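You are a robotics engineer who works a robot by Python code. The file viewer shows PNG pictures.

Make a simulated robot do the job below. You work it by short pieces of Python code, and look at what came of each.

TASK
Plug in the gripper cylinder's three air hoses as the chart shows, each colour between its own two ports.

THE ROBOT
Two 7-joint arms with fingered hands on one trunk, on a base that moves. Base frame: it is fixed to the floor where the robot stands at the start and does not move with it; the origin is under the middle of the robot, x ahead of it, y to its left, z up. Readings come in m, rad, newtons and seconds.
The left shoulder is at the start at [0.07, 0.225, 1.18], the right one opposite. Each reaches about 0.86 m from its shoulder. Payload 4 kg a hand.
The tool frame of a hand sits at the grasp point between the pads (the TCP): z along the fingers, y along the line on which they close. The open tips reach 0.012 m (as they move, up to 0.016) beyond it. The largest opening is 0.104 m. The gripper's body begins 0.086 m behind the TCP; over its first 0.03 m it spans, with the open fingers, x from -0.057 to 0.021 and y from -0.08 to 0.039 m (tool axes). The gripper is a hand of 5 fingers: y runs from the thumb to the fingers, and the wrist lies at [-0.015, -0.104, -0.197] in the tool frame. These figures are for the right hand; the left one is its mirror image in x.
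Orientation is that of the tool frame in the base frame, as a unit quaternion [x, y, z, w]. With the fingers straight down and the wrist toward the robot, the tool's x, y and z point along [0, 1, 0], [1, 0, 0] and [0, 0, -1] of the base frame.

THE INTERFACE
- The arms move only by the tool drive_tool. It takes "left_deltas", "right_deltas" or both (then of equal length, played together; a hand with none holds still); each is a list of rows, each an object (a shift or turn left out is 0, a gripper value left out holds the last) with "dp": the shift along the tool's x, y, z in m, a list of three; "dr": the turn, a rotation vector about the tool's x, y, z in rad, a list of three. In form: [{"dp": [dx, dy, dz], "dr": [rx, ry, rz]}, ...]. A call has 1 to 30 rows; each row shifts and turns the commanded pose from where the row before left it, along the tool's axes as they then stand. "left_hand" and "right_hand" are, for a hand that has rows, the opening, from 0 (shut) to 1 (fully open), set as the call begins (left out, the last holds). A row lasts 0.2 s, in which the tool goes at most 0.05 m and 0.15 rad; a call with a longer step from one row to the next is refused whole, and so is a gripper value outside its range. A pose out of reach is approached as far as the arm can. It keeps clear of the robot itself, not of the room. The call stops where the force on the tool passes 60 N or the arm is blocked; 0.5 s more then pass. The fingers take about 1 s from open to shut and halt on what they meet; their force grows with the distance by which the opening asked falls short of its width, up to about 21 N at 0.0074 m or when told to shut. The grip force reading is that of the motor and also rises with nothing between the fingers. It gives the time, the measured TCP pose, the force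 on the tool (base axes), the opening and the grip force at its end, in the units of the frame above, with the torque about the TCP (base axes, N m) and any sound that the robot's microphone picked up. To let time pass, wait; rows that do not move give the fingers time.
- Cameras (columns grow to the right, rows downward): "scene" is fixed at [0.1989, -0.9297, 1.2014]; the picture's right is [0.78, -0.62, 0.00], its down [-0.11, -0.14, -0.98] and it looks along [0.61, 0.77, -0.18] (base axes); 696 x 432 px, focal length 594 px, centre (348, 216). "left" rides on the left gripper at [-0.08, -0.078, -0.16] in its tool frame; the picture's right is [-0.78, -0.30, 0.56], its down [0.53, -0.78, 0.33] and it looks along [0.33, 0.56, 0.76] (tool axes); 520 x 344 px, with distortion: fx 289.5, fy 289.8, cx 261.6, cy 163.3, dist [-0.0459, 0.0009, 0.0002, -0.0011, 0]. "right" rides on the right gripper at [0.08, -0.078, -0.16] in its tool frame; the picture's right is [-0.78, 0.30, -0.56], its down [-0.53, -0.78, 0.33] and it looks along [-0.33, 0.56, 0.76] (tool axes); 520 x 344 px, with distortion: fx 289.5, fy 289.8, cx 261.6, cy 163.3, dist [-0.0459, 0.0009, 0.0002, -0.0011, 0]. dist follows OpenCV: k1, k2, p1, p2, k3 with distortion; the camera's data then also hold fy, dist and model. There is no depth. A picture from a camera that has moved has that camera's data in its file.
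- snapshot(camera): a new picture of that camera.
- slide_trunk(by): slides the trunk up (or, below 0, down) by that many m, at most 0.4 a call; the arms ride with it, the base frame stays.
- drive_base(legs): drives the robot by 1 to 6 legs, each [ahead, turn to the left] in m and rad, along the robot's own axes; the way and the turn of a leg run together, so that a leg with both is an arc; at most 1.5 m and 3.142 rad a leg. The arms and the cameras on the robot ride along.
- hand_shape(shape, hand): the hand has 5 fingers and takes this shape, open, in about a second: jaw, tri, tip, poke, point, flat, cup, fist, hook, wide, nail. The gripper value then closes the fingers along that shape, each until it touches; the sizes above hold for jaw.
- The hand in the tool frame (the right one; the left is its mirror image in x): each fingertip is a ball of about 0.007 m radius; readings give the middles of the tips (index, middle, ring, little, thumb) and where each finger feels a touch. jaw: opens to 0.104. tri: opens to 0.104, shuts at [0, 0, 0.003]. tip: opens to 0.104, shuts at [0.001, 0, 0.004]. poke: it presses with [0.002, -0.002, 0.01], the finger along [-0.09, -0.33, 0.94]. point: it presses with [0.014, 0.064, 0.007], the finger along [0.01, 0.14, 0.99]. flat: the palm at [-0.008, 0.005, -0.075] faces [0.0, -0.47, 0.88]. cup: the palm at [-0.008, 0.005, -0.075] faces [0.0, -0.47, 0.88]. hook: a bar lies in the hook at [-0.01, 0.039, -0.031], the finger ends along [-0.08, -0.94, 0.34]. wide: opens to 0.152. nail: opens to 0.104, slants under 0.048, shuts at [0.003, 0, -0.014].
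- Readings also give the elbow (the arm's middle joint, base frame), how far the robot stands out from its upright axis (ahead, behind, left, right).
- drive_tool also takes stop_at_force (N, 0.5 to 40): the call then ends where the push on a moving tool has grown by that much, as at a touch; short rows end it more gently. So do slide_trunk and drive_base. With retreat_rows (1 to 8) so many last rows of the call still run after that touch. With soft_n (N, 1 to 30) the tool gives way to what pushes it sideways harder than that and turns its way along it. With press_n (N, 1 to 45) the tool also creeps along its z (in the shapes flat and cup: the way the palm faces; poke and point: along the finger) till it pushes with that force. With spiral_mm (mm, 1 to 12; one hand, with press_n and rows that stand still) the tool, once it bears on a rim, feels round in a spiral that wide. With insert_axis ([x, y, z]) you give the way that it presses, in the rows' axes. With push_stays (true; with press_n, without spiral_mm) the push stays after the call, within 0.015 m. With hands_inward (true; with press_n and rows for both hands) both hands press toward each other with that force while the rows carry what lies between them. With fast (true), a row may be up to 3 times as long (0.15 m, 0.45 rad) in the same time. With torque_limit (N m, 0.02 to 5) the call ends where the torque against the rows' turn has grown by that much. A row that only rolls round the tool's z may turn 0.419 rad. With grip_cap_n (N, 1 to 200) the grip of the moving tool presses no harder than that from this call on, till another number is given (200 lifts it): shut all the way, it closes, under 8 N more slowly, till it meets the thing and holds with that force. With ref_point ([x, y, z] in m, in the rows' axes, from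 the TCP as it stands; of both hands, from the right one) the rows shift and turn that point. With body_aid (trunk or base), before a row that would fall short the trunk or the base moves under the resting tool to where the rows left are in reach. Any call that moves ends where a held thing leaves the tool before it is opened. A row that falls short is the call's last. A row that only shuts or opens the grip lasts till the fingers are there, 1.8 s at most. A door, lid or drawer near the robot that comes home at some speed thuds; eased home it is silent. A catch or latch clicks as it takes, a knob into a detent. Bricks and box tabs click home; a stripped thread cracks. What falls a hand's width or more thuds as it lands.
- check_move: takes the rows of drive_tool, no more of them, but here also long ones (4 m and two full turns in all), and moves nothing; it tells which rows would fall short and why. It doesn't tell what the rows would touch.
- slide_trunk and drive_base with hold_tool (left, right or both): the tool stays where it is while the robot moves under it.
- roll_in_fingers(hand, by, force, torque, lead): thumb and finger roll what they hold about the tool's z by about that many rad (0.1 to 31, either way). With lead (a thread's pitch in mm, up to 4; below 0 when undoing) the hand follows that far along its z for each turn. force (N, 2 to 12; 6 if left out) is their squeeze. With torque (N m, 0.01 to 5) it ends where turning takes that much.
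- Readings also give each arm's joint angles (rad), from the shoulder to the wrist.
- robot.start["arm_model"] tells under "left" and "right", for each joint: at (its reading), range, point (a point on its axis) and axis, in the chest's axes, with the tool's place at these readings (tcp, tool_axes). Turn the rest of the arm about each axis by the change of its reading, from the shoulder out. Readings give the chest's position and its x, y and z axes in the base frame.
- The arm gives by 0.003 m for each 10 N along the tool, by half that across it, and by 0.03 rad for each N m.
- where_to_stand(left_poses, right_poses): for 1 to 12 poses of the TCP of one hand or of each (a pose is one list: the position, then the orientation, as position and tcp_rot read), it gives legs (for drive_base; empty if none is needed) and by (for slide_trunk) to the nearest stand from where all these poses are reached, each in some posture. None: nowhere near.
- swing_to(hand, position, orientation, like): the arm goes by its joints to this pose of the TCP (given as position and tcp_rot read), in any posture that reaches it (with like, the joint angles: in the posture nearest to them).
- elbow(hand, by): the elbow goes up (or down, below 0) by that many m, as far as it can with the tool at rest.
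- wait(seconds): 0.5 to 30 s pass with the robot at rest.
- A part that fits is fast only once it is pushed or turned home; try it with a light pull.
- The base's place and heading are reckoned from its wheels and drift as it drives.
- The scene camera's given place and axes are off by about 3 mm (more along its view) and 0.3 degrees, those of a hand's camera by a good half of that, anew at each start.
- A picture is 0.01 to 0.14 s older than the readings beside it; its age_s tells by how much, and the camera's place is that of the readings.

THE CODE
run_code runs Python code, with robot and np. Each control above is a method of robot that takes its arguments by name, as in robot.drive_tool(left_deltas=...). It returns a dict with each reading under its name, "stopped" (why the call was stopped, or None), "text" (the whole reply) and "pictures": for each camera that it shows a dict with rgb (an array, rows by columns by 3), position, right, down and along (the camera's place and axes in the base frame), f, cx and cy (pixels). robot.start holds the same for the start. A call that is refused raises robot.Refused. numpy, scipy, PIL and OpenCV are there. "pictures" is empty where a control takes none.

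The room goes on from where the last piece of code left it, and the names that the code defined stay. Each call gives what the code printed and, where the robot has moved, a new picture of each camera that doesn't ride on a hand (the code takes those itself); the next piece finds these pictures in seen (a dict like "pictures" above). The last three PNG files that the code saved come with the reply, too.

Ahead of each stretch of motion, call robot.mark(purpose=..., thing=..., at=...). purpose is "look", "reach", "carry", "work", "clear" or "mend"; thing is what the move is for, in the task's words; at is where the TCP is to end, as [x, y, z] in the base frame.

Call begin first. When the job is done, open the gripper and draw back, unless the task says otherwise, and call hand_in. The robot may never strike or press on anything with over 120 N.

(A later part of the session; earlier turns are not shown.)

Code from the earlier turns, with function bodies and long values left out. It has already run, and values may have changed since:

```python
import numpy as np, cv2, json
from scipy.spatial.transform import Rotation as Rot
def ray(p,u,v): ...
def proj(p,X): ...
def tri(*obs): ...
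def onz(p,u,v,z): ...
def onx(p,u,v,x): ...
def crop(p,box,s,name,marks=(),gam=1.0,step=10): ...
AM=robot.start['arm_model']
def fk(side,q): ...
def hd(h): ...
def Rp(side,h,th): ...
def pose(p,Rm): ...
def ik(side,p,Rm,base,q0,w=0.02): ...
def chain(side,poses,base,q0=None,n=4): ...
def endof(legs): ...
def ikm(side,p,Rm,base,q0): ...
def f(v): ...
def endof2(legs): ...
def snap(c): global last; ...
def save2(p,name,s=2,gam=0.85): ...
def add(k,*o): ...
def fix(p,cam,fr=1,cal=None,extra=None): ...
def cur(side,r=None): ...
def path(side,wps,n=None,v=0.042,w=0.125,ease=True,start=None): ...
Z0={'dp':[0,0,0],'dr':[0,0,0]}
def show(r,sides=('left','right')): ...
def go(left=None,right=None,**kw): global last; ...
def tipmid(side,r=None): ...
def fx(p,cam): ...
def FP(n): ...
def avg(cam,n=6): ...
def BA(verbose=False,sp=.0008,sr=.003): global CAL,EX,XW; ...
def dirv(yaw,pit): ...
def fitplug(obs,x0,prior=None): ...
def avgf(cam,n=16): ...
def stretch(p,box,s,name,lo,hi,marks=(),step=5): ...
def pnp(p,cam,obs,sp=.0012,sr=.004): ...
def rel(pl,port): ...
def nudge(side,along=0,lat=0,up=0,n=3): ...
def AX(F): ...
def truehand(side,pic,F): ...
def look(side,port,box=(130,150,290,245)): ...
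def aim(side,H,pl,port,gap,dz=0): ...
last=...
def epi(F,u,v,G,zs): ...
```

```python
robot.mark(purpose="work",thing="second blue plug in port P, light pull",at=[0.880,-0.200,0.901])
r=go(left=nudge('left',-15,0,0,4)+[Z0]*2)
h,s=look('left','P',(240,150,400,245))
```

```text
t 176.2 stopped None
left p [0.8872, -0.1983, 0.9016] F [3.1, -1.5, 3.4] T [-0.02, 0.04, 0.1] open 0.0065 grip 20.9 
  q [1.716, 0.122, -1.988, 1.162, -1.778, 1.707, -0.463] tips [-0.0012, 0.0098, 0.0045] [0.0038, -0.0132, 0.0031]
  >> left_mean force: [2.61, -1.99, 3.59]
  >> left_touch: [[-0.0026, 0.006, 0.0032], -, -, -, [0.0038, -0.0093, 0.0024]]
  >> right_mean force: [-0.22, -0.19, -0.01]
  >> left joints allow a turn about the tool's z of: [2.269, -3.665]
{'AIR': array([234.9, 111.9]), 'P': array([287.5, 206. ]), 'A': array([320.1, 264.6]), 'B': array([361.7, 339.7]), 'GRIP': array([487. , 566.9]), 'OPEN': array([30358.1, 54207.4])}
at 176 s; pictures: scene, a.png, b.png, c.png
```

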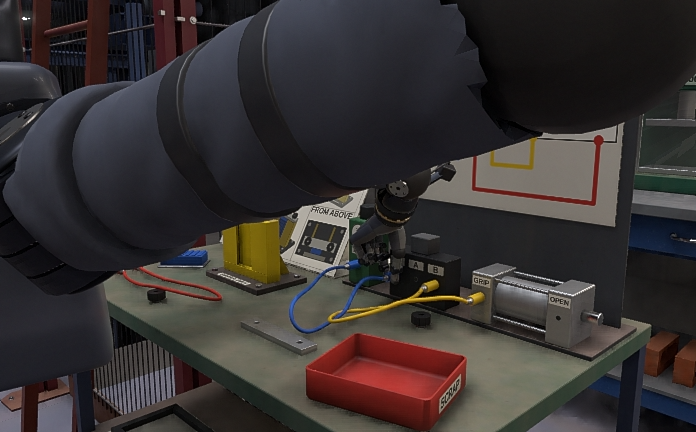

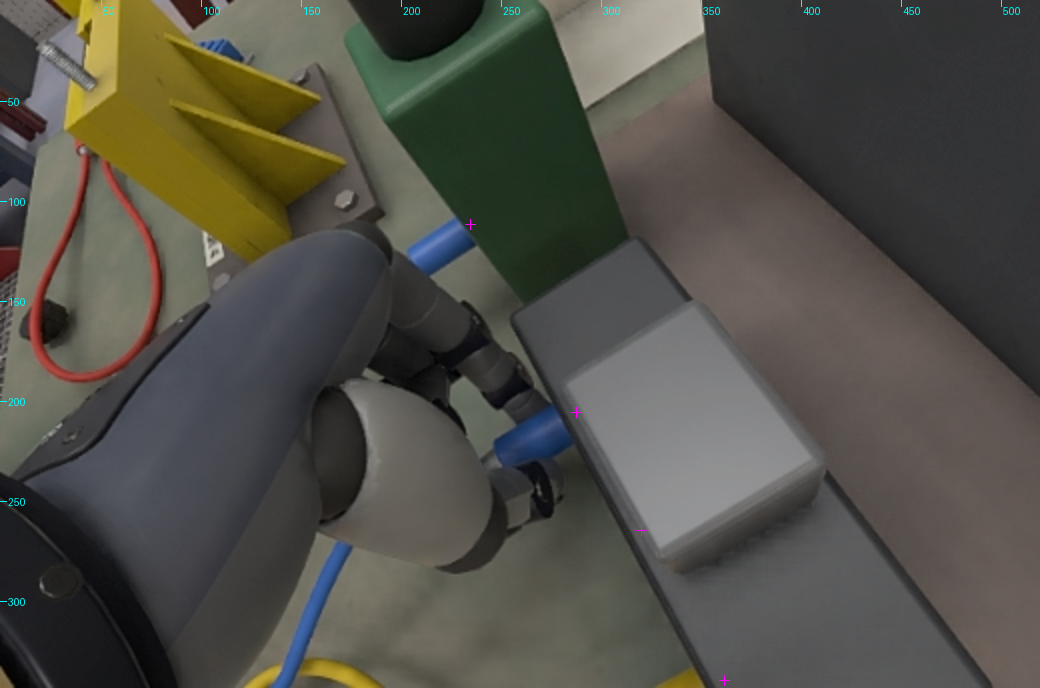

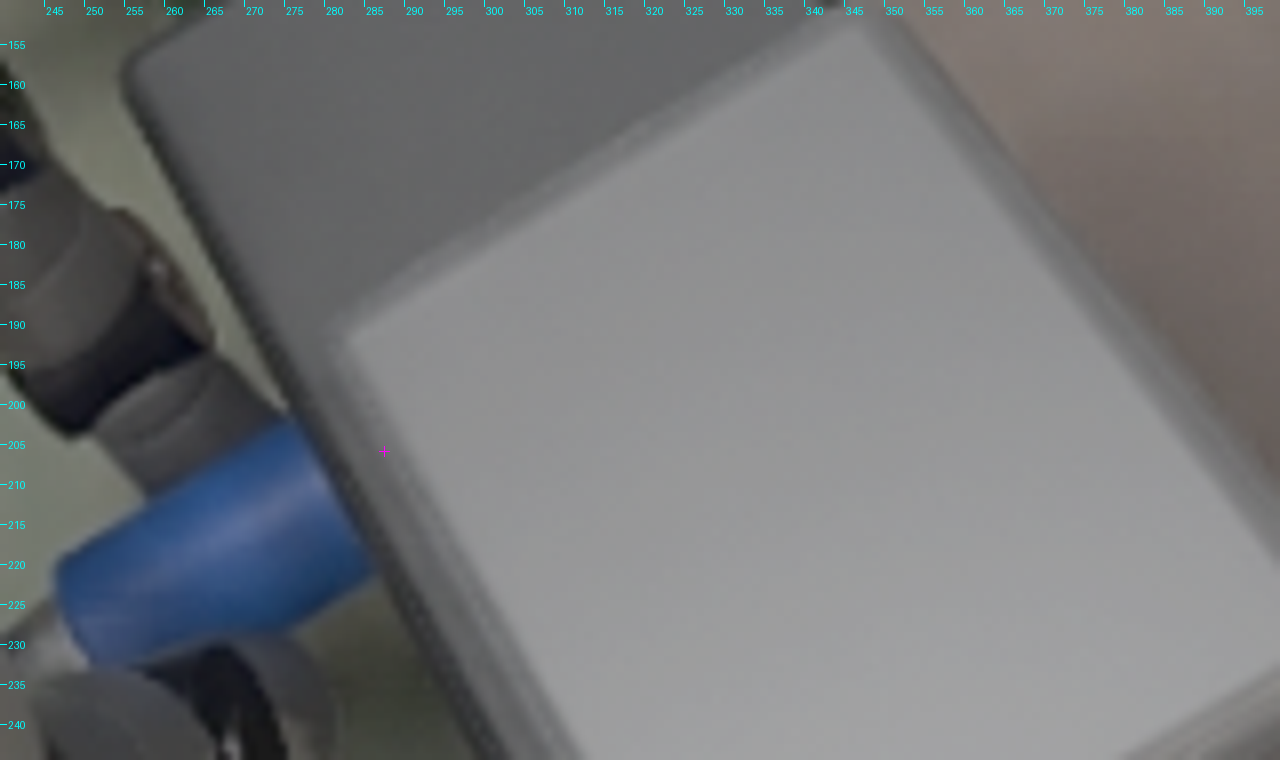

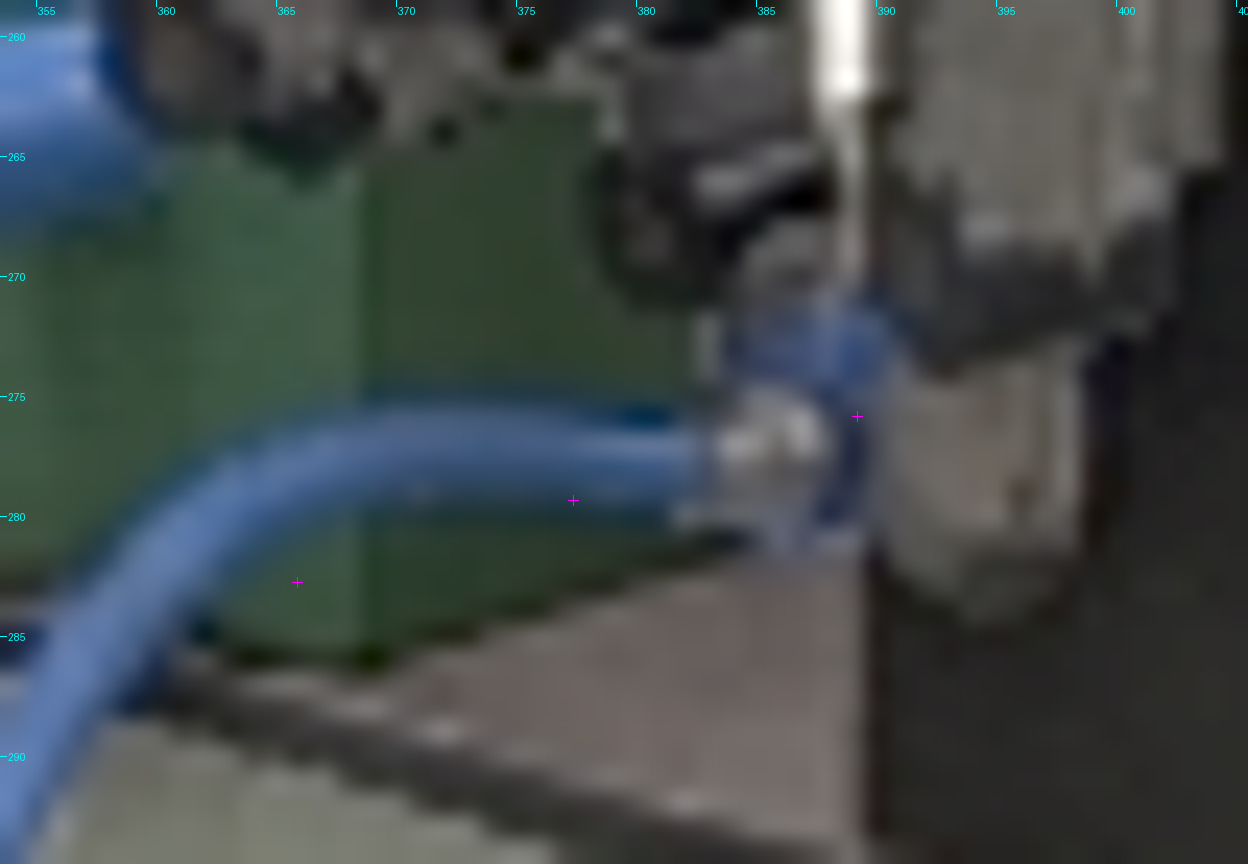

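```python
r=go(left=nudge('left',-3,0,0,1)+[Z0]*2)
robot.mark(purpose="clear",thing="second blue plug in port P",at=[0.85,-0.19,0.99])
r=go(left=nudge('left',3,0,1.5,1)+[Z0],left_hand=0.27)
p0,R0=cur('left')
Rg=Rp('left',105,14)
wps=[(p0+[-0.008,0,0.035],None),((0.84,-0.185,1.0),Rp('left',10,14)),((0.70,-0.05,1.085),Rp('left',45,14)),((0.60,0.18,1.05),Rp('left',90,14)),((0.578,0.262,0.955),Rg)]
rows=path('left',wps)
print(len(rows));print(robot.check_move(left_deltas=rows)['text'])
BASE=(0.2411,-0.286,-2.58,1.136)
q=np.array(last['left_joint angles'])
for p,Rm in wps+[((0.571,0.284,0.862),Rg)]:
    q,e,m,j=ikm('left',p,Rm if Rm is not None else R0,BASE,q);o=fk('left',q);print(np.round(p,3),np.round(q,2),round(e,4),round(m,2),j,np.round(np.array(o[2])+[0.24,-0.286,1.136],3) if np.ndim(o[2])==1 else np.round(np.array(o[2])[[3,5]]+[0.24,-0.286,1.136],3).tolist())
```

```text
t 177.1 stopped None
left p [0.8871, -0.1981, 0.9012] F [7.6, -2.6, 2.2] T [-0.01, -0.01, 0.1] open 0.0063 grip 20.5 
  q [1.717, 0.126, -1.986, 1.173, -1.778, 1.709, -0.454] tips [-0.0012, 0.0098, 0.0045] [0.0033, -0.0139, 0.0029]
  >> left_mean force: [7.47, -2.27, 2.2]
  >> left_touch: [[-0.0016, 0.0061, 0.0028], -, -, -, [0.0024, -0.0086, 0.0021]]
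  >> right_mean force: [0.05, -0.09, 0.44]
  >> left joints allow a turn about the tool's z of: [2.269, -3.665]
t 178.0 stopped None
left p [0.8859, -0.1962, 0.902] F [0.1, -1.0, -0.4] T [-0.03, 0.0, 0.0] open 0.0227 grip 0.1 
  q [1.717, 0.124, -1.988, 1.168, -1.775, 1.71, -0.463] tips [-0.0002, 0.0168, 0.0039] [0.0037, -0.0203, 0.0027]
  >> left joints allow a turn about the tool's z of: [2.269, -3.665]
19
left hand would fall short: row 13, 14, 15, 16 (row 13: joint 3, 6 at its end (1 is at the shoulder); short by 0.022 m and 0.07 rad; another posture of the arm reaches the last pose; with body_aid the robot looks for a place from which the rows are in reach)
left fingertips at the last pose, as now bent (base frame): [[0.559, 0.255, 0.951], [0.584, 0.239, 1.009], [0.591, 0.222, 1.011], [0.595, 0.209, 1.014], [0.596, 0.262, 0.952]]
[ 0.878 -0.196  0.937] [ 1.89  0.1  -2.14  1.23 -1.58  1.64 -0.45] 0.0 0.37 5 [[0.627, -0.043, 1.229], [0.813, -0.27, 1.127]]
[ 0.84  -0.185  1.   ] [ 2.08  0.08 -2.24  1.31 -1.31  1.72 -0.31] 0.0 0.29 5 [[0.603, -0.051, 1.288], [0.796, -0.274, 1.188]]
[ 0.7   -0.05   1.085] [ 2.48  0.41 -2.4   1.74 -0.92  1.87  0.16] 0.0 0.13 5 [[0.511, 0.059, 1.37], [0.723, -0.146, 1.273]]
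[0.6  0.18 1.05] [ 2.68  1.15 -2.65  1.77 -1.12  2.16  0.53] 0.0002 -0.16 5 [[0.39, 0.236, 1.257], [0.684, 0.138, 1.238]]
[0.578 0.262 0.955] [ 2.46  1.42 -2.55  1.6  -1.37  2.14  0.52] 0.0002 -0.14 5 [[0.361, 0.264, 1.173], [0.67, 0.249, 1.143]]
[0.571 0.284 0.862] [ 1.98  1.44 -2.3   1.52 -1.47  1.93  0.44] 0.0 0.07 5 [[0.367, 0.265, 1.146], [0.662, 0.27, 1.05]]
at 178 s; pictures: scene
```

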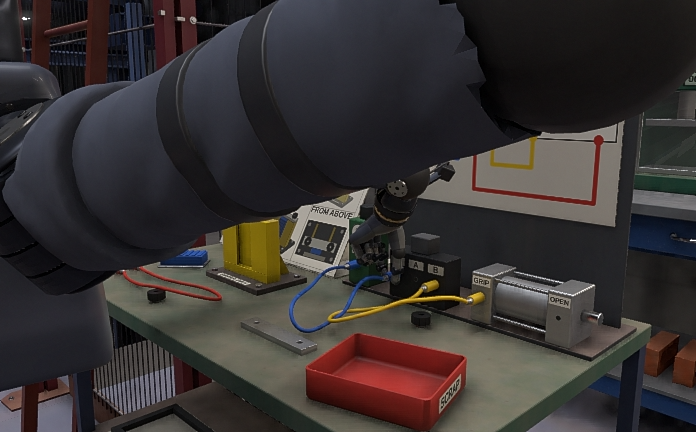

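```python
print(np.round(np.array(AM['left']['range']),2).tolist())
q0=np.array(last['left_joint angles'])
for cz in (1.136,1.2,1.26,1.32):
  for bh in (-2.58,12):
    B=(0.2411,-0.286,bh,cz);q=q0;out=[]
    for p,Rm in [((0.84,-0.185,1.0),Rp('left',10,14)),((0.70,-0.05,1.07),Rp('left',40,14)),((0.60,0.17,1.0),Rp('left',80,14)),((0.578,0.262,0.93),Rg),((0.571,0.284,0.862),Rg),((0.58,0.2,1.05),Rp('left',80,30)),((0.64,-0.05,1.25),Rp('left',30,45)),((0.72,-0.25,1.2),Rp('left',5,40)),((0.835,-0.246,0.90),Rp('left',5,18)),((0.892,-0.241,0.90),Rp('left',5,18))]:
        q,e,m,j=ikm('left',p,Rm,B,q);out.append('%.2f/%d%s'%(m,j+1,'!' if e>0.002 else ''))
    print(cz,bh,out)
h=avgf('left',4);s=avgf('scene',8)
crop(h,(0,0,260,230),4,'a.png',gam=0.75,step=10)
crop(s,(100,240,260,320),8,'b.png',gam=0.7,step=10)
```

```text
[[-1.15, 2.97], [-0.4, 2.57], [-2.57, 2.57], [0.03, 2.51], [-2.86, 2.86], [-2.01, 2.01], [-3.0, 3.0]]
1.136 -2.58 ['0.29/6', '0.16/6', '-0.09/6', '-0.08/6', '0.07/6', '-0.21/6', '0.00/1', '0.25/6', '0.33/6', '0.32/6']
1.136 12 ['0.14/2', '0.22/6', '0.10/6', '0.11/6', '0.19/6', '0.03/6', '0.12/1', '0.19/2', '0.07/2', '-0.12/2']
1.2 -2.58 ['0.32/6', '0.22/6', '0.01/6', '0.08/6', '0.25/6', '-0.14/6', '0.10/6', '0.31/6', '0.35/6', '0.32/2']
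1.2 12 ['0.16/2', '0.27/6', '0.17/6', '0.19/6', '0.28/6', '0.09/6', '0.21/6', '0.18/2', '0.05/2', '-0.16/2']
1.26 -2.58 ['0.34/6', '0.26/6', '0.12/6', '0.23/6', '0.39/6', '-0.04/6', '0.19/6', '0.34/2', '0.36/2', '0.30/2']
1.26 12 ['0.16/2', '0.31/6', '0.23/6', '0.27/6', '0.36/6', '0.14/6', '0.28/6', '0.16/2', '0.01/2', '-0.17/2!']
1.32 -2.58 ['0.36/6', '0.29/6', '0.23/6', '0.37/6', '0.50/6', '0.08/6', '0.19/4', '0.32/2', '0.33/2', '0.22/2']
1.32 12 ['0.15/2', '0.33/6', '0.29/6', '0.35/6', '0.43/6', '0.20/6', '0.34/6', '0.14/2', '-0.09/2', '-0.16/2!']
at 178 s; pictures: a.png, b.png
```

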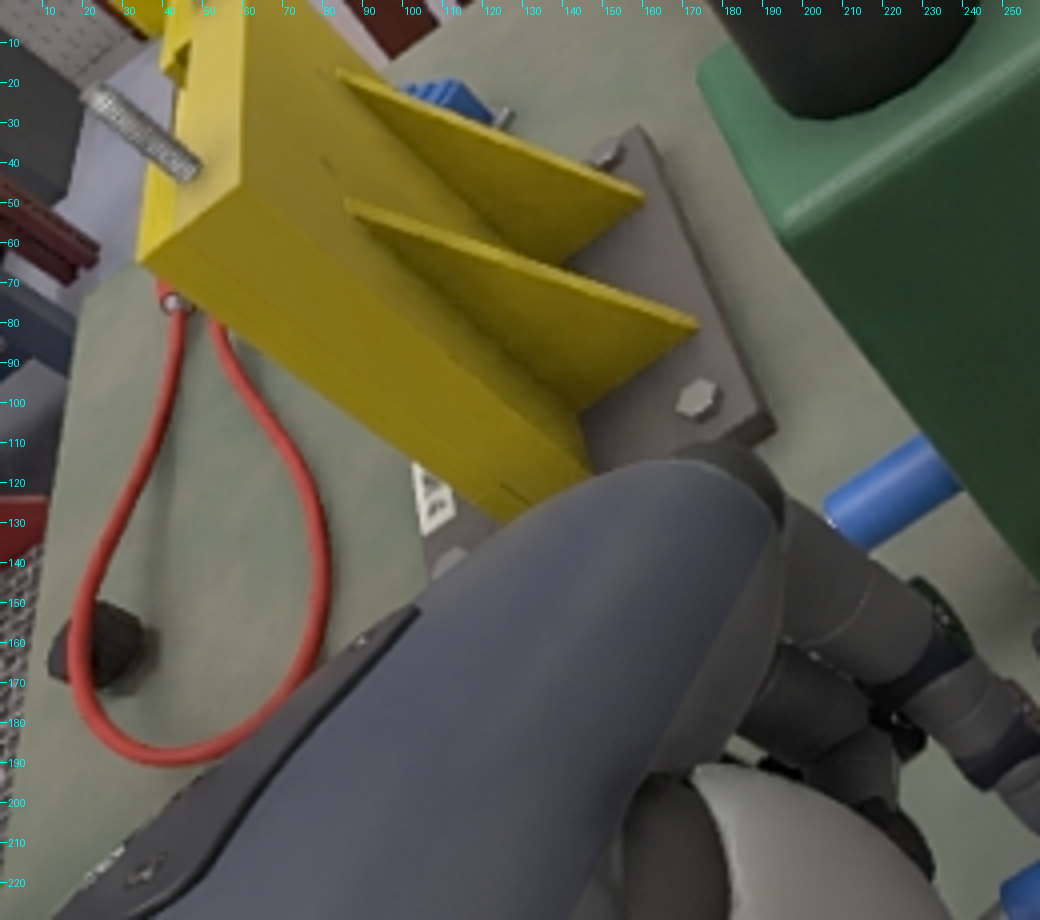

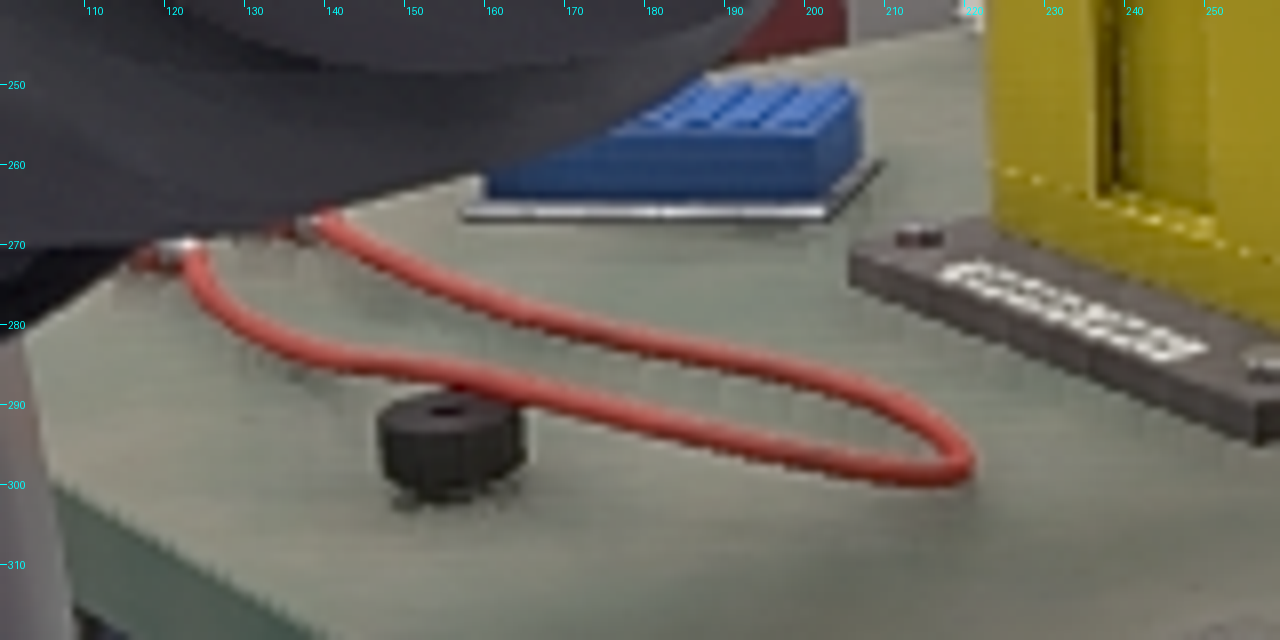

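```python
F=fx(h,'left')
pts=[(43.5,77,.858),(43,95,.862),(36,115,.868),(24,140,.873),(19.5,160,.875),(22,177,.873),(30,186.5,.868),(42,189,.864),(55,185,.86),(70,172,.856),(78,157,.854),(79.5,138,.854),(76,120,.854),(67,103,.854),(57,89,.855),(53.5,79,.856)]
P=np.array([onz(F,u,v,z) for u,v,z in pts]);print(np.round(P,3),np.linalg.norm(np.diff(P,axis=0),axis=1).sum())
robot.mark(purpose="clear",thing="second blue plug in port P",at=[0.886,-0.196,1.052])
last=robot.slide_trunk(by=0.15);show(last,['left','right']);print(last['chest position'])
h=avgf('left',4);s=avgf('scene',8)
crop(h,(0,0,520,344),2,'a.png',gam=0.75,step=20)
crop(s,(90,240,170,290),14,'b.png',gam=0.7,step=5)
crop(s,(280,230,600,400),4,'c.png',gam=0.7,step=10)
```

```text
[[ 0.571  0.269  0.858]
 [ 0.584  0.202  0.862]
 [ 0.585  0.146  0.868]
 [ 0.575  0.094  0.873]
 [ 0.577  0.053  0.875]
 [ 0.585  0.019  0.873]
 [ 0.597 -0.     0.868]
 [ 0.614 -0.012  0.864]
 [ 0.632 -0.014  0.86 ]
 [ 0.652 -0.002  0.856]
 [ 0.663  0.018  0.854]
 [ 0.664  0.052  0.854]
 [ 0.656  0.095  0.854]
 [ 0.634  0.15   0.854]
 [ 0.607  0.206  0.855]
 [ 0.596  0.244  0.856]] 0.6015390759614079
t 180.4 stopped None
left p [0.8866, -0.1988, 1.0493] F [0.8, 0.0, -0.4] T [0.01, -0.02, 0.0] open 0.0278 grip 0.0 
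  q [1.721, 0.124, -1.99, 1.169, -1.773, 1.71, -0.463] tips [0.0006, 0.0209, 0.004] [0.0, -0.0222, 0.0022]
right p [0.6513, -0.7007, 1.4447] F [-0.2, -0.2, -0.5] T [-0.03, 0.01, 0.01] open 0.0299 grip 0.0 
  q [2.255, 1.166, -1.211, 1.574, -1.511, 1.946, -2.625] tips [0.0007, 0.0212, 0.0035] [0.0008, -0.022, 0.0028]
[0.2414, -0.2852, 1.2845]
at 180 s; pictures: scene, a.png, b.png, c.png
```

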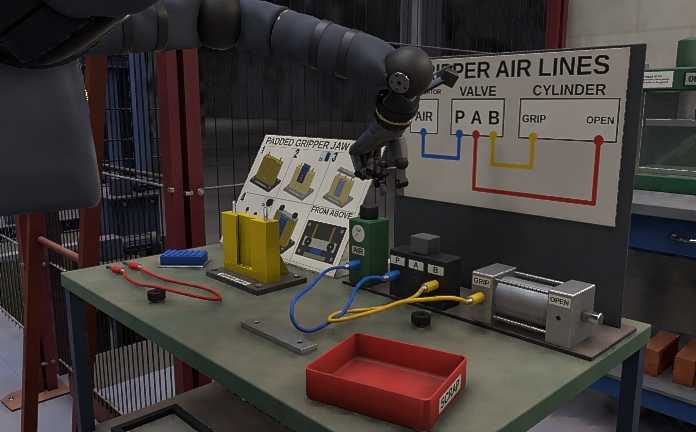

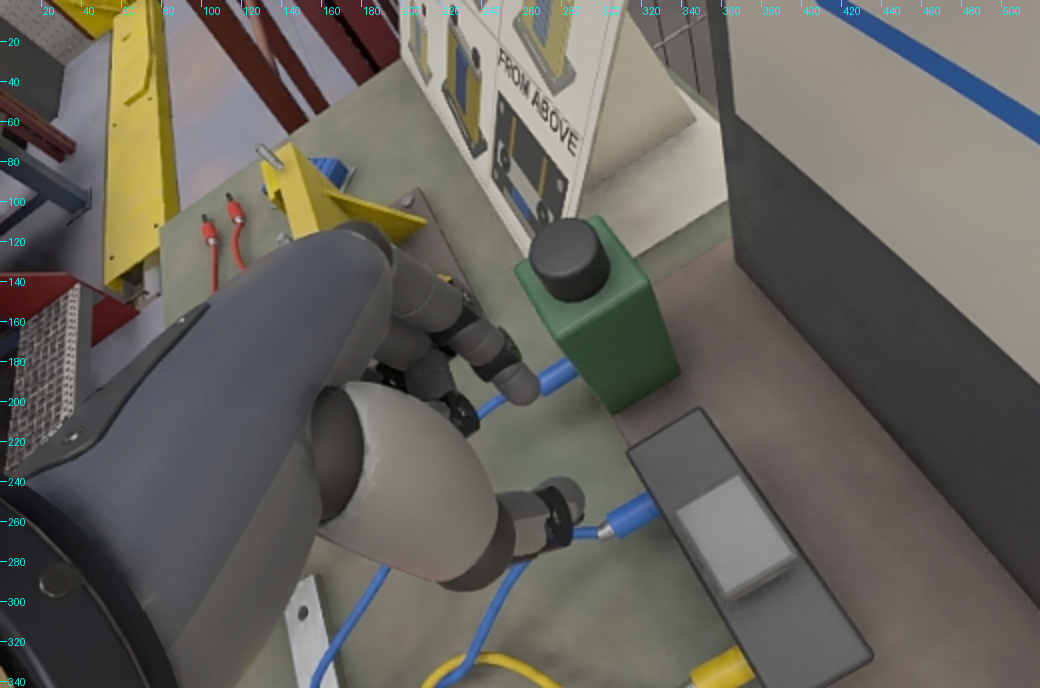

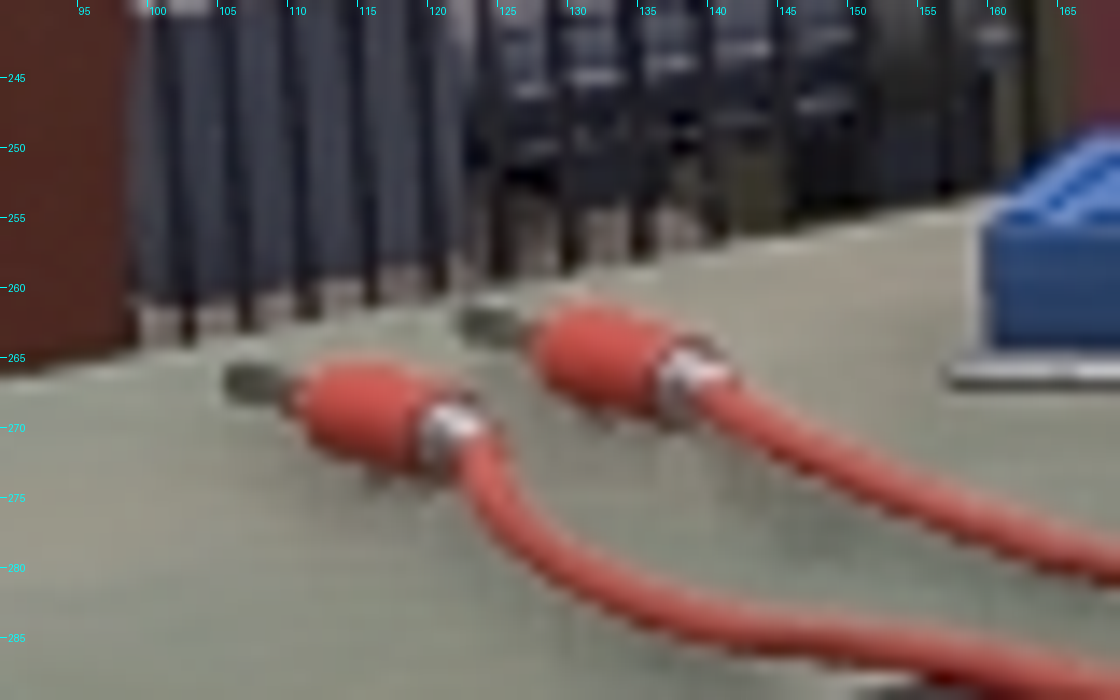

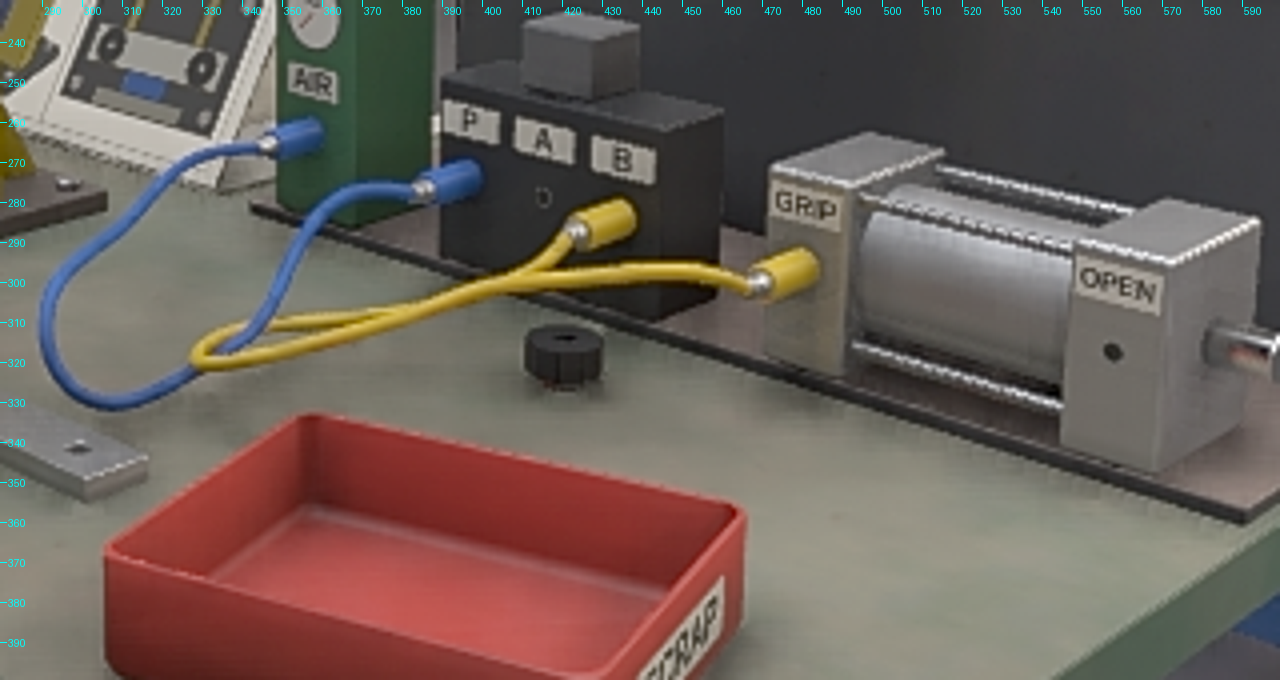

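```python
print(np.round(np.array(AM['right']['range']),2).tolist())
qr=np.array(last['right_joint angles'])
seq=[('pre',(0.615,0.26,0.96),Rp('right',105,14)),('r1',(0.61,0.288,0.862),Rp('right',105,14)),('up',(0.62,0.1,1.1),Rp('right',80,25)),('mid',(0.70,-0.3,1.15),Rp('right',35,25)),('preO',(0.86,-0.503,0.90),Rp('right',5,18)),('O',(0.915,-0.498,0.9),Rp('right',5,18)),('r2',(0.66,0.03,0.862),Rp('right',112,14)),('r2b',(0.67,-0.08,0.862),Rp('right',112,14)),('preA',(0.836,-0.246,0.9),Rp('right',5,18)),('A',(0.892,-0.241,0.9),Rp('right',5,18))]
for cz in (1.16,1.22,1.2845):
  for bh in (-2.58,15,30,45,60):
    B=(0.2411,-0.286,bh,cz);q=qr;out=[]
    for nm,p,Rm in seq:
        q,e,m,j=ikm('right',p,Rm,B,q);out.append('%s %.2f/%d%s'%(nm,m,j+1,'!' if e>0.002 else ''))
    print(cz,bh,' | '.join(out))
```

```text
[[-1.15, 2.97], [-0.4, 2.57], [-2.57, 2.57], [0.03, 2.51], [-2.86, 2.86], [-2.01, 2.01], [-3.0, 3.0]]
1.16 -2.58 pre -0.57/2! | r1 -0.58/2! | up -0.31/2 | mid 0.48/6 | preO 0.45/6 | O 0.49/6 | r2 -0.00/2 | r2b 0.33/2 | preA 0.12/2 | A -0.04/2
1.16 15 pre -0.43/2! | r1 -0.46/2! | up 0.01/2 | mid 0.33/4 | preO 0.36/6 | O 0.41/6 | r2 0.33/2 | r2b 0.44/5 | preA 0.35/6 | A 0.36/6
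1.16 30 pre -0.19/2 | r1 -0.31/2! | up 0.29/2 | mid 0.15/4 | preO -0.39/3! | O -0.43/1! | r2 -0.69/3! | r2b -0.63/3! | preA -0.58/3! | A -0.59/1!
1.16 45 pre -0.54/2! | r1 -0.59/2! | up -0.34/2 | mid -0.01/4 | preO 0.35/4 | O 0.55/4 | r2 0.43/5 | r2b 0.17/4 | preA 0.23/6 | A 0.26/6
1.16 60 pre -0.32/2 | r1 -0.42/2! | up -0.06/2 | mid -0.13/4 | preO 0.30/4 | O 0.43/2 | r2 0.27/4 | r2b -0.01/4 | preA 0.06/6 | A 0.11/6
1.22 -2.58 pre -0.56/2! | r1 -0.57/2! | up -0.32/2 | mid 0.48/4 | preO 0.48/6 | O 0.53/6 | r2 -0.01/2 | r2b 0.30/2 | preA 0.11/2 | A -0.11/2
1.22 15 pre -0.43/2! | r1 -0.45/2! | up 0.00/2 | mid 0.24/4 | preO 0.41/6 | O 0.47/6 | r2 0.30/2 | r2b 0.32/5 | preA 0.37/6 | A 0.38/6
1.22 30 pre -0.20/2 | r1 -0.31/2! | up 0.28/2 | mid 0.05/4 | preO -0.40/3! | O -0.42/3! | r2 -0.69/3! | r2b -0.63/3! | preA -0.58/3! | A -0.56/3!
1.22 45 pre 0.25/2 | r1 0.05/2 | up 0.51/6 | mid -0.13/4 | preO 0.42/4 | O 0.51/6 | r2 -0.24/2 | r2b -0.13/1 | preA 0.02/1 | A -0.00/1
1.22 60 pre -0.35/2 | r1 -0.46/2! | up -0.08/2 | mid -0.27/4 | preO 0.37/4 | O 0.55/2 | r2 0.22/5 | r2b -0.03/5 | preA 0.20/6 | A 0.25/6
1.2845 -2.58 pre -0.56/2! | r1 -0.55/2! | up -0.32/2 | mid 0.43/4 | preO 0.53/6 | O 0.59/6 | r2 -0.03/2 | r2b 0.26/5 | preA 0.06/2 | A -0.14/2!
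1.2845 15 pre -0.43/2! | r1 -0.42/2! | up 0.00/2 | mid 0.19/4 | preO 0.48/6 | O 0.54/6 | r2 0.26/2 | r2b 0.19/5 | preA 0.39/6 | A 0.41/6
1.2845 30 pre -0.25/2 | r1 -0.28/2! | up 0.28/2 | mid -0.01/4 | preO 0.46/6 | O 0.52/6 | r2 0.29/5 | r2b 0.10/5 | preA 0.38/6 | A 0.41/6
1.2845 45 pre 0.22/2 | r1 -0.10/2 | up 0.50/6 | mid -0.21/4 | preO 0.49/5 | O 0.55/5 | r2 0.21/5 | r2b -0.02/5 | preA 0.35/6 | A 0.39/6
1.2845 60 pre 0.60/5 | r1 0.43/2 | up 0.43/6 | mid -0.35/4! | preO 0.48/4 | O 0.62/5 | r2 0.11/5 | r2b -0.15/5 | preA 0.33/6 | A 0.38/6
at 180 s; pictures: none, as the robot has not moved
```

```python
print(robot.start['text'][:1500])
s=avgf('scene',8);crop(s,(0,250,340,432),4,'a.png',gam=0.55,step=20)
hr=avgf('right',4);crop(hr,(0,0,520,344),2,'b.png',gam=0.6,step=20)
def pose(p,Rm): return list(map(float,p))+list(map(float,Rot.from_matrix(Rm).as_quat()))
w=robot.where_to_stand(right_poses=[pose(p,Rm) for nm,p,Rm in seq if nm in('pre','r1','preO','O','r2','preA','A')]);print(w['text'][:600])
```

```text
t: 0.0
left_position: [0.5553, 0.0325, 1.1975]
left_tcp_rot: [0.707, 0.707, 0.0, -0.001]
left_contact_force: [-0.6, -0.1, 0.0]
left_torque: [-0.02, 0.0, 0.02]
left_opening: 0.1036
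left_gripper_force: 0.0
left_shape: jaw
left_fingertips: [[-0.0066, 0.0583, 0.0036], [0.0105, 0.0598, 0.004], [0.0282, 0.0595, -0.0002], [0.0434, 0.0573, -0.0192], [-0.0005, -0.0592, 0.0026]]
left_joint angles: [1.824, 0.346, -1.22, 1.609, -1.939, 1.782, -1.981]
left_elbow: [0.3762, 0.3199, 1.2652]
right_position: [0.4927, -0.3314, 1.209]
right_tcp_rot: [0.707, 0.708, 0.0, -0.001]
right_contact_force: [-0.3, 0.4, -0.7]
right_torque: [0.0, -0.01, 0.02]
right_opening: 0.1036
right_gripper_force: 0.1
right_shape: jaw
right_fingertips: [[0.0066, 0.0576, 0.0034], [-0.0109, 0.0593, 0.0034], [-0.0275, 0.0587, -0.0006], [-0.0428, 0.0571, -0.0187], [-0.0002, -0.0585, 0.0019]]
right_joint angles: [1.459, 1.033, -0.627, 1.883, -1.852, 1.918, -2.519]
right_elbow: [0.2499, -0.5024, 1.176]
trunk travel left (down, up): [-0.675, 0.265]
robot x, y, heading: [-0.0025, -0.0002, -0.0]
stands out: [0.632, 0.27, 0.391, 0.583]
chest position: [0.0007, -0.0006, 1.1796]
chest axes: [[1.0, 0.0, -0.0002], [0.0, 1.0, 0.0001], [0.0002, -0.0001, 1.0]]
legs: [[0.0, -1.571], [-0.075, 0.0], [0.0, 2.618]]
by: -0.1
at 180 s; pictures: scene, a.png, b.png
```

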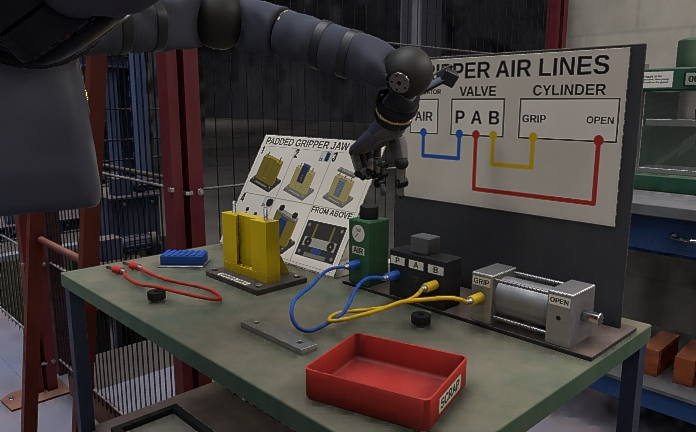

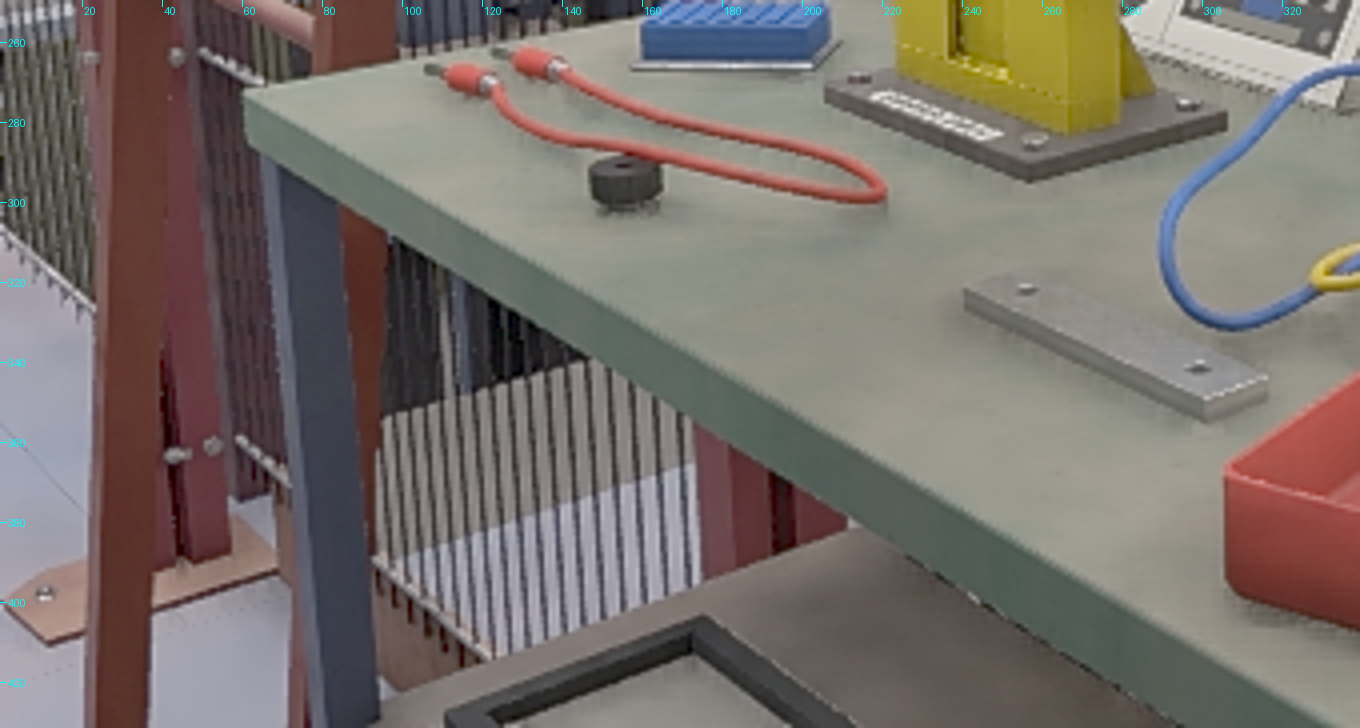

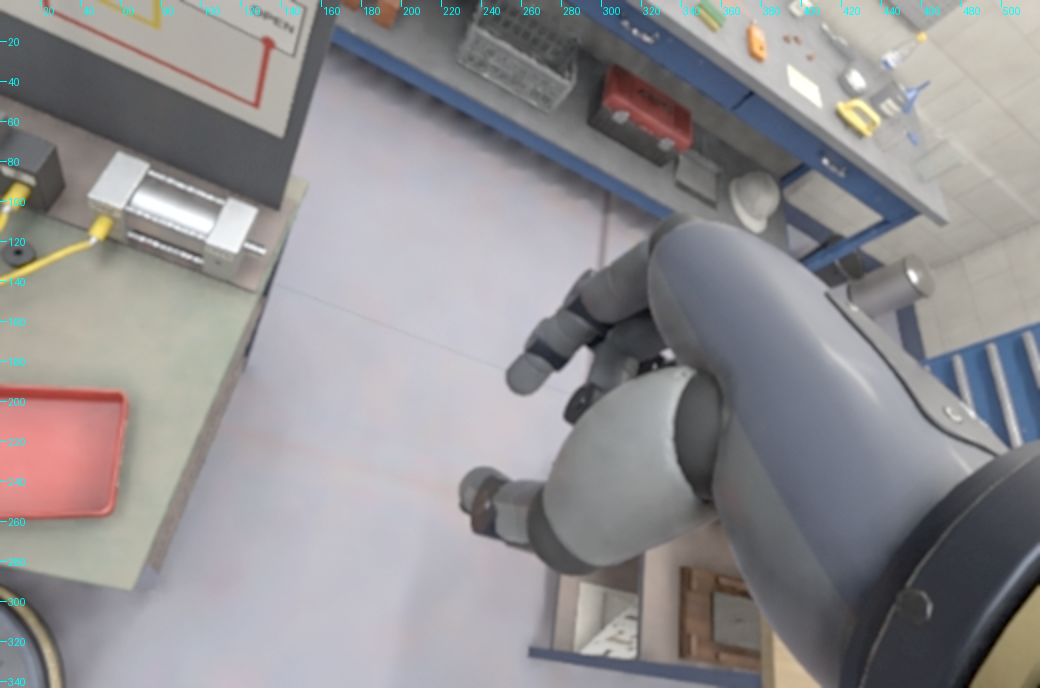

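```python
C0=np.array([0.2411,-0.2855,0]);DT=np.radians(59.5)
def RZ(a): return Rot.from_euler('z',a).as_matrix()
def pre(p,Rm,d=DT): return C0+RZ(-d)@(np.array(p,float)-C0),RZ(-d)@Rm
rl=path('left',[((0.80,-0.11,1.12),Rp('left',-8,12)),((0.617,0.058,1.16),Rp('left',-30,10))],n=14)
tp=pre((0.60,0.16,1.16),Rp('right',100,14))
rr=path('right',[tp],n=14)
print(len(rl),len(rr),tp[0]);print(robot.check_move(left_deltas=rl,right_deltas=rr)['text'])
B=(0.2411,-0.286,57,1.2845);q=np.array([1.6,0.4,-1.2,1.5,-1.7,1.6,-1.6])
for p,Rm in [((0.60,0.16,1.16),Rp('right',100,14)),((0.615,0.26,0.96),Rp('right',105,14)),((0.61,0.288,0.862),Rp('right',105,14)),((0.62,0.24,0.97),Rp('right',100,18)),((0.635,0.04,1.12),Rp('right',75,25))]:
    q,e,m,j=ikm('right',p,Rm,B,q);print(p,np.round(q,2),round(e,4),round(m,2),j+1)
```

```text
14 14 [ 0.8071 -0.3686  1.16  ]
left hand would fall short: row 13, 14 (row 13: joint 4 at its end (1 is at the shoulder); short by 0.018 m and 0.017 rad; the last pose is in reach with the trunk moved by -0.05 m; with body_aid the robot looks for a place from which the rows are in reach)
left fingertips at the last pose, as now bent (base frame): [[0.625, 0.075, 1.159], [0.599, 0.062, 1.207], [0.581, 0.068, 1.212], [0.57, 0.073, 1.217], [0.604, 0.038, 1.159]]
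right fingertips at the last pose, as now bent (base frame): [[0.823, -0.384, 1.159], [0.79, -0.378, 1.206], [0.774, -0.387, 1.211], [0.764, -0.395, 1.213], [0.794, -0.351, 1.16]]
(0.6, 0.16, 1.16) [ 2.08  0.3  -1.98  1.77 -1.79  1.47 -0.81] 0.0 0.53 6
(0.615, 0.26, 0.96) [ 1.5   0.12 -1.91  1.24 -2.25  1.28 -0.97] 0.0 0.52 2
(0.61, 0.288, 0.862) [ 1.27 -0.05 -1.9   0.83 -2.36  1.11 -1.04] 0.0 0.35 2
(0.62, 0.24, 0.97) [ 1.53  0.19 -1.93  1.38 -2.27  1.33 -0.79] 0.0 0.59 2
(0.635, 0.04, 1.12) [ 2.15  0.45 -2.15  2.2  -1.84  1.59 -0.07] 0.0 0.31 4
at 180 s; pictures: scene
```

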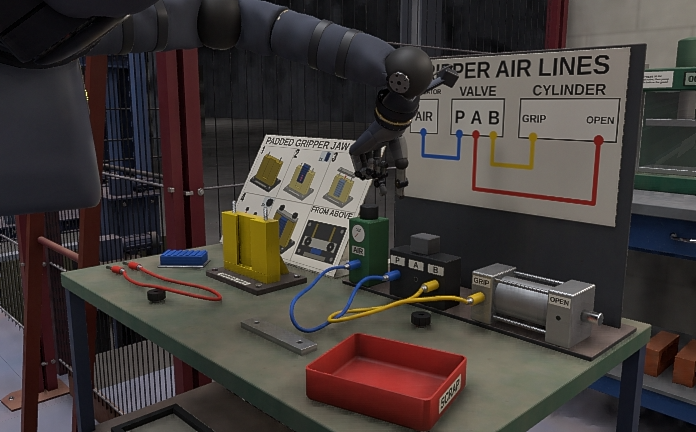

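```python
rl=path('left',[((0.80,-0.09,1.12),Rp('left',0,12)),((0.63,0.14,1.15),Rp('left',0,10))],n=14)
c=robot.check_move(left_deltas=rl,right_deltas=rr)['text'];print(c[:200])
if c.startswith('every'):
    robot.mark(purpose="reach",thing="red hose's far plug",at=[0.60,0.16,1.16])
    r=go(left=rl,right=rr,right_hand=0.24)
    last=robot.drive_base(legs=[[0.0,float(DT)]]);show(last,['left','right']);print(last['robot x, y, heading'],last['chest position'],last['stopped'])
    h=avgf('right',4);F=fx(h,'right')
    crop(h,(0,0,520,344),2,'a.png',gam=0.75,step=20,marks=[proj(F,XW[k]) for k in ('r1tip','r2tip','jawbolt','nut2','AIR','P','platecorner')])
```

```text
every row is in reach
left fingertips at the last pose, as now bent (base frame): [[0.627, 0.16, 1.149], [0.611, 0.136, 1.197], [0.593, 0.132, 1.202], [0.581, 0.131, 1.207], [0.628, 0.117, 1.149]]
rig
t 184.3 stopped None
left p [0.6301, 0.1403, 1.1529] F [0.6, 0.3, -0.1] T [0.0, 0.0, 0.02] open 0.0278 grip 0.1 
  q [2.693, 1.464, -2.512, 2.354, -1.946, 2.014, -0.763] tips [0.0006, 0.0209, 0.004] [0.0, -0.0222, 0.0022]
right p [0.8057, -0.3685, 1.1609] F [-1.1, -0.1, -0.6] T [0.01, 0.03, -0.05] open 0.0228 grip 0.0 
  q [1.754, 0.372, -1.595, 1.777, -2.058, 1.787, -0.918] tips [0.0, 0.0202, 0.0045] [-0.0011, -0.0207, 0.0032]
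  >> left joints allow a turn about the tool's z of: [1.571, -4.363]
  >> right joints allow a turn about the tool's z of: [4.363, -1.745]
t 187.4 stopped None
left p [0.0826, 0.2676, 1.154] F [1.1, 0.5, 0.5] T [0.0, -0.01, 0.04] open 0.0278 grip 0.0 
  q [2.693, 1.463, -2.508, 2.356, -1.944, 2.016, -0.763] tips [0.0006, 0.0209, 0.004] [0.0, -0.0222, 0.0022]
right p [0.6066, 0.1539, 1.1625] F [-0.2, -0.2, 0.6] T [0.01, 0.0, -0.02] open 0.0228 grip 0.0 
  q [1.754, 0.372, -1.595, 1.773, -2.058, 1.787, -0.92] tips [0.0, 0.0202, 0.0045] [-0.0011, -0.0207, 0.0032]
[0.2373, -0.2834, 0.98] [0.2406, -0.2847, 1.2867] None
at 187 s; pictures: scene, a.png
```

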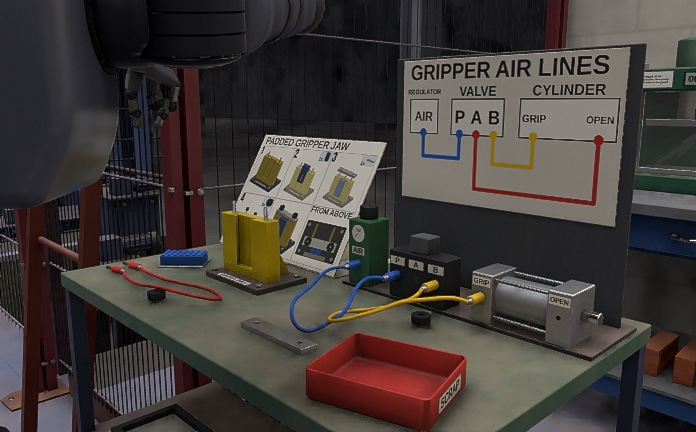

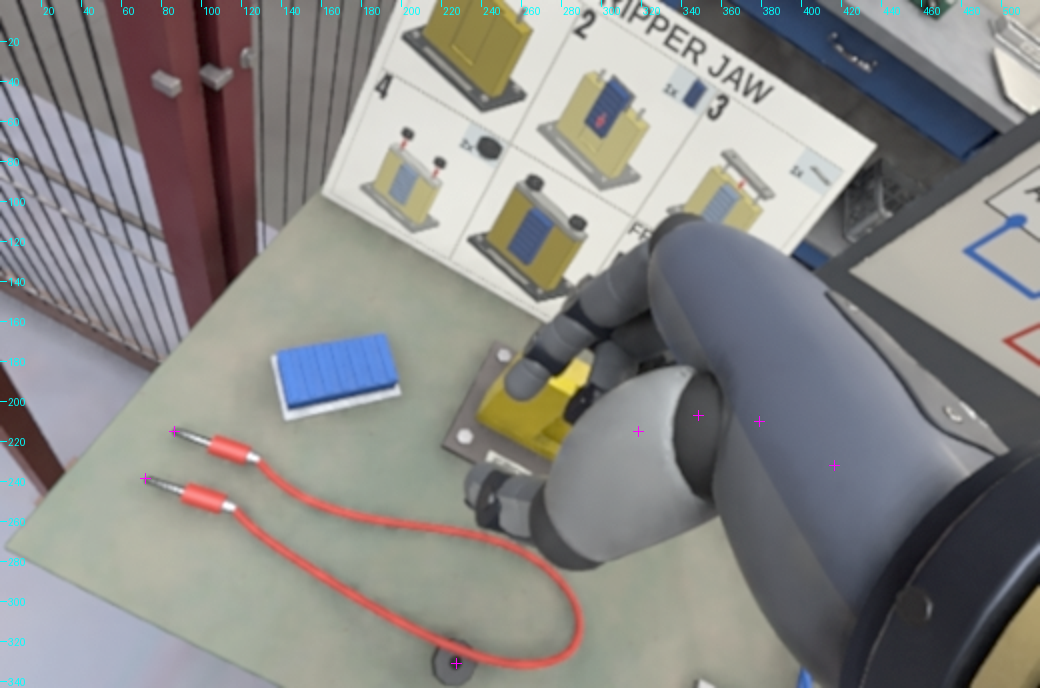

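```python
crop(h,(65,200,145,265),14,'a.png',gam=0.75,step=5)
h1=h
```

```text
at 187 s; pictures: a.png
```

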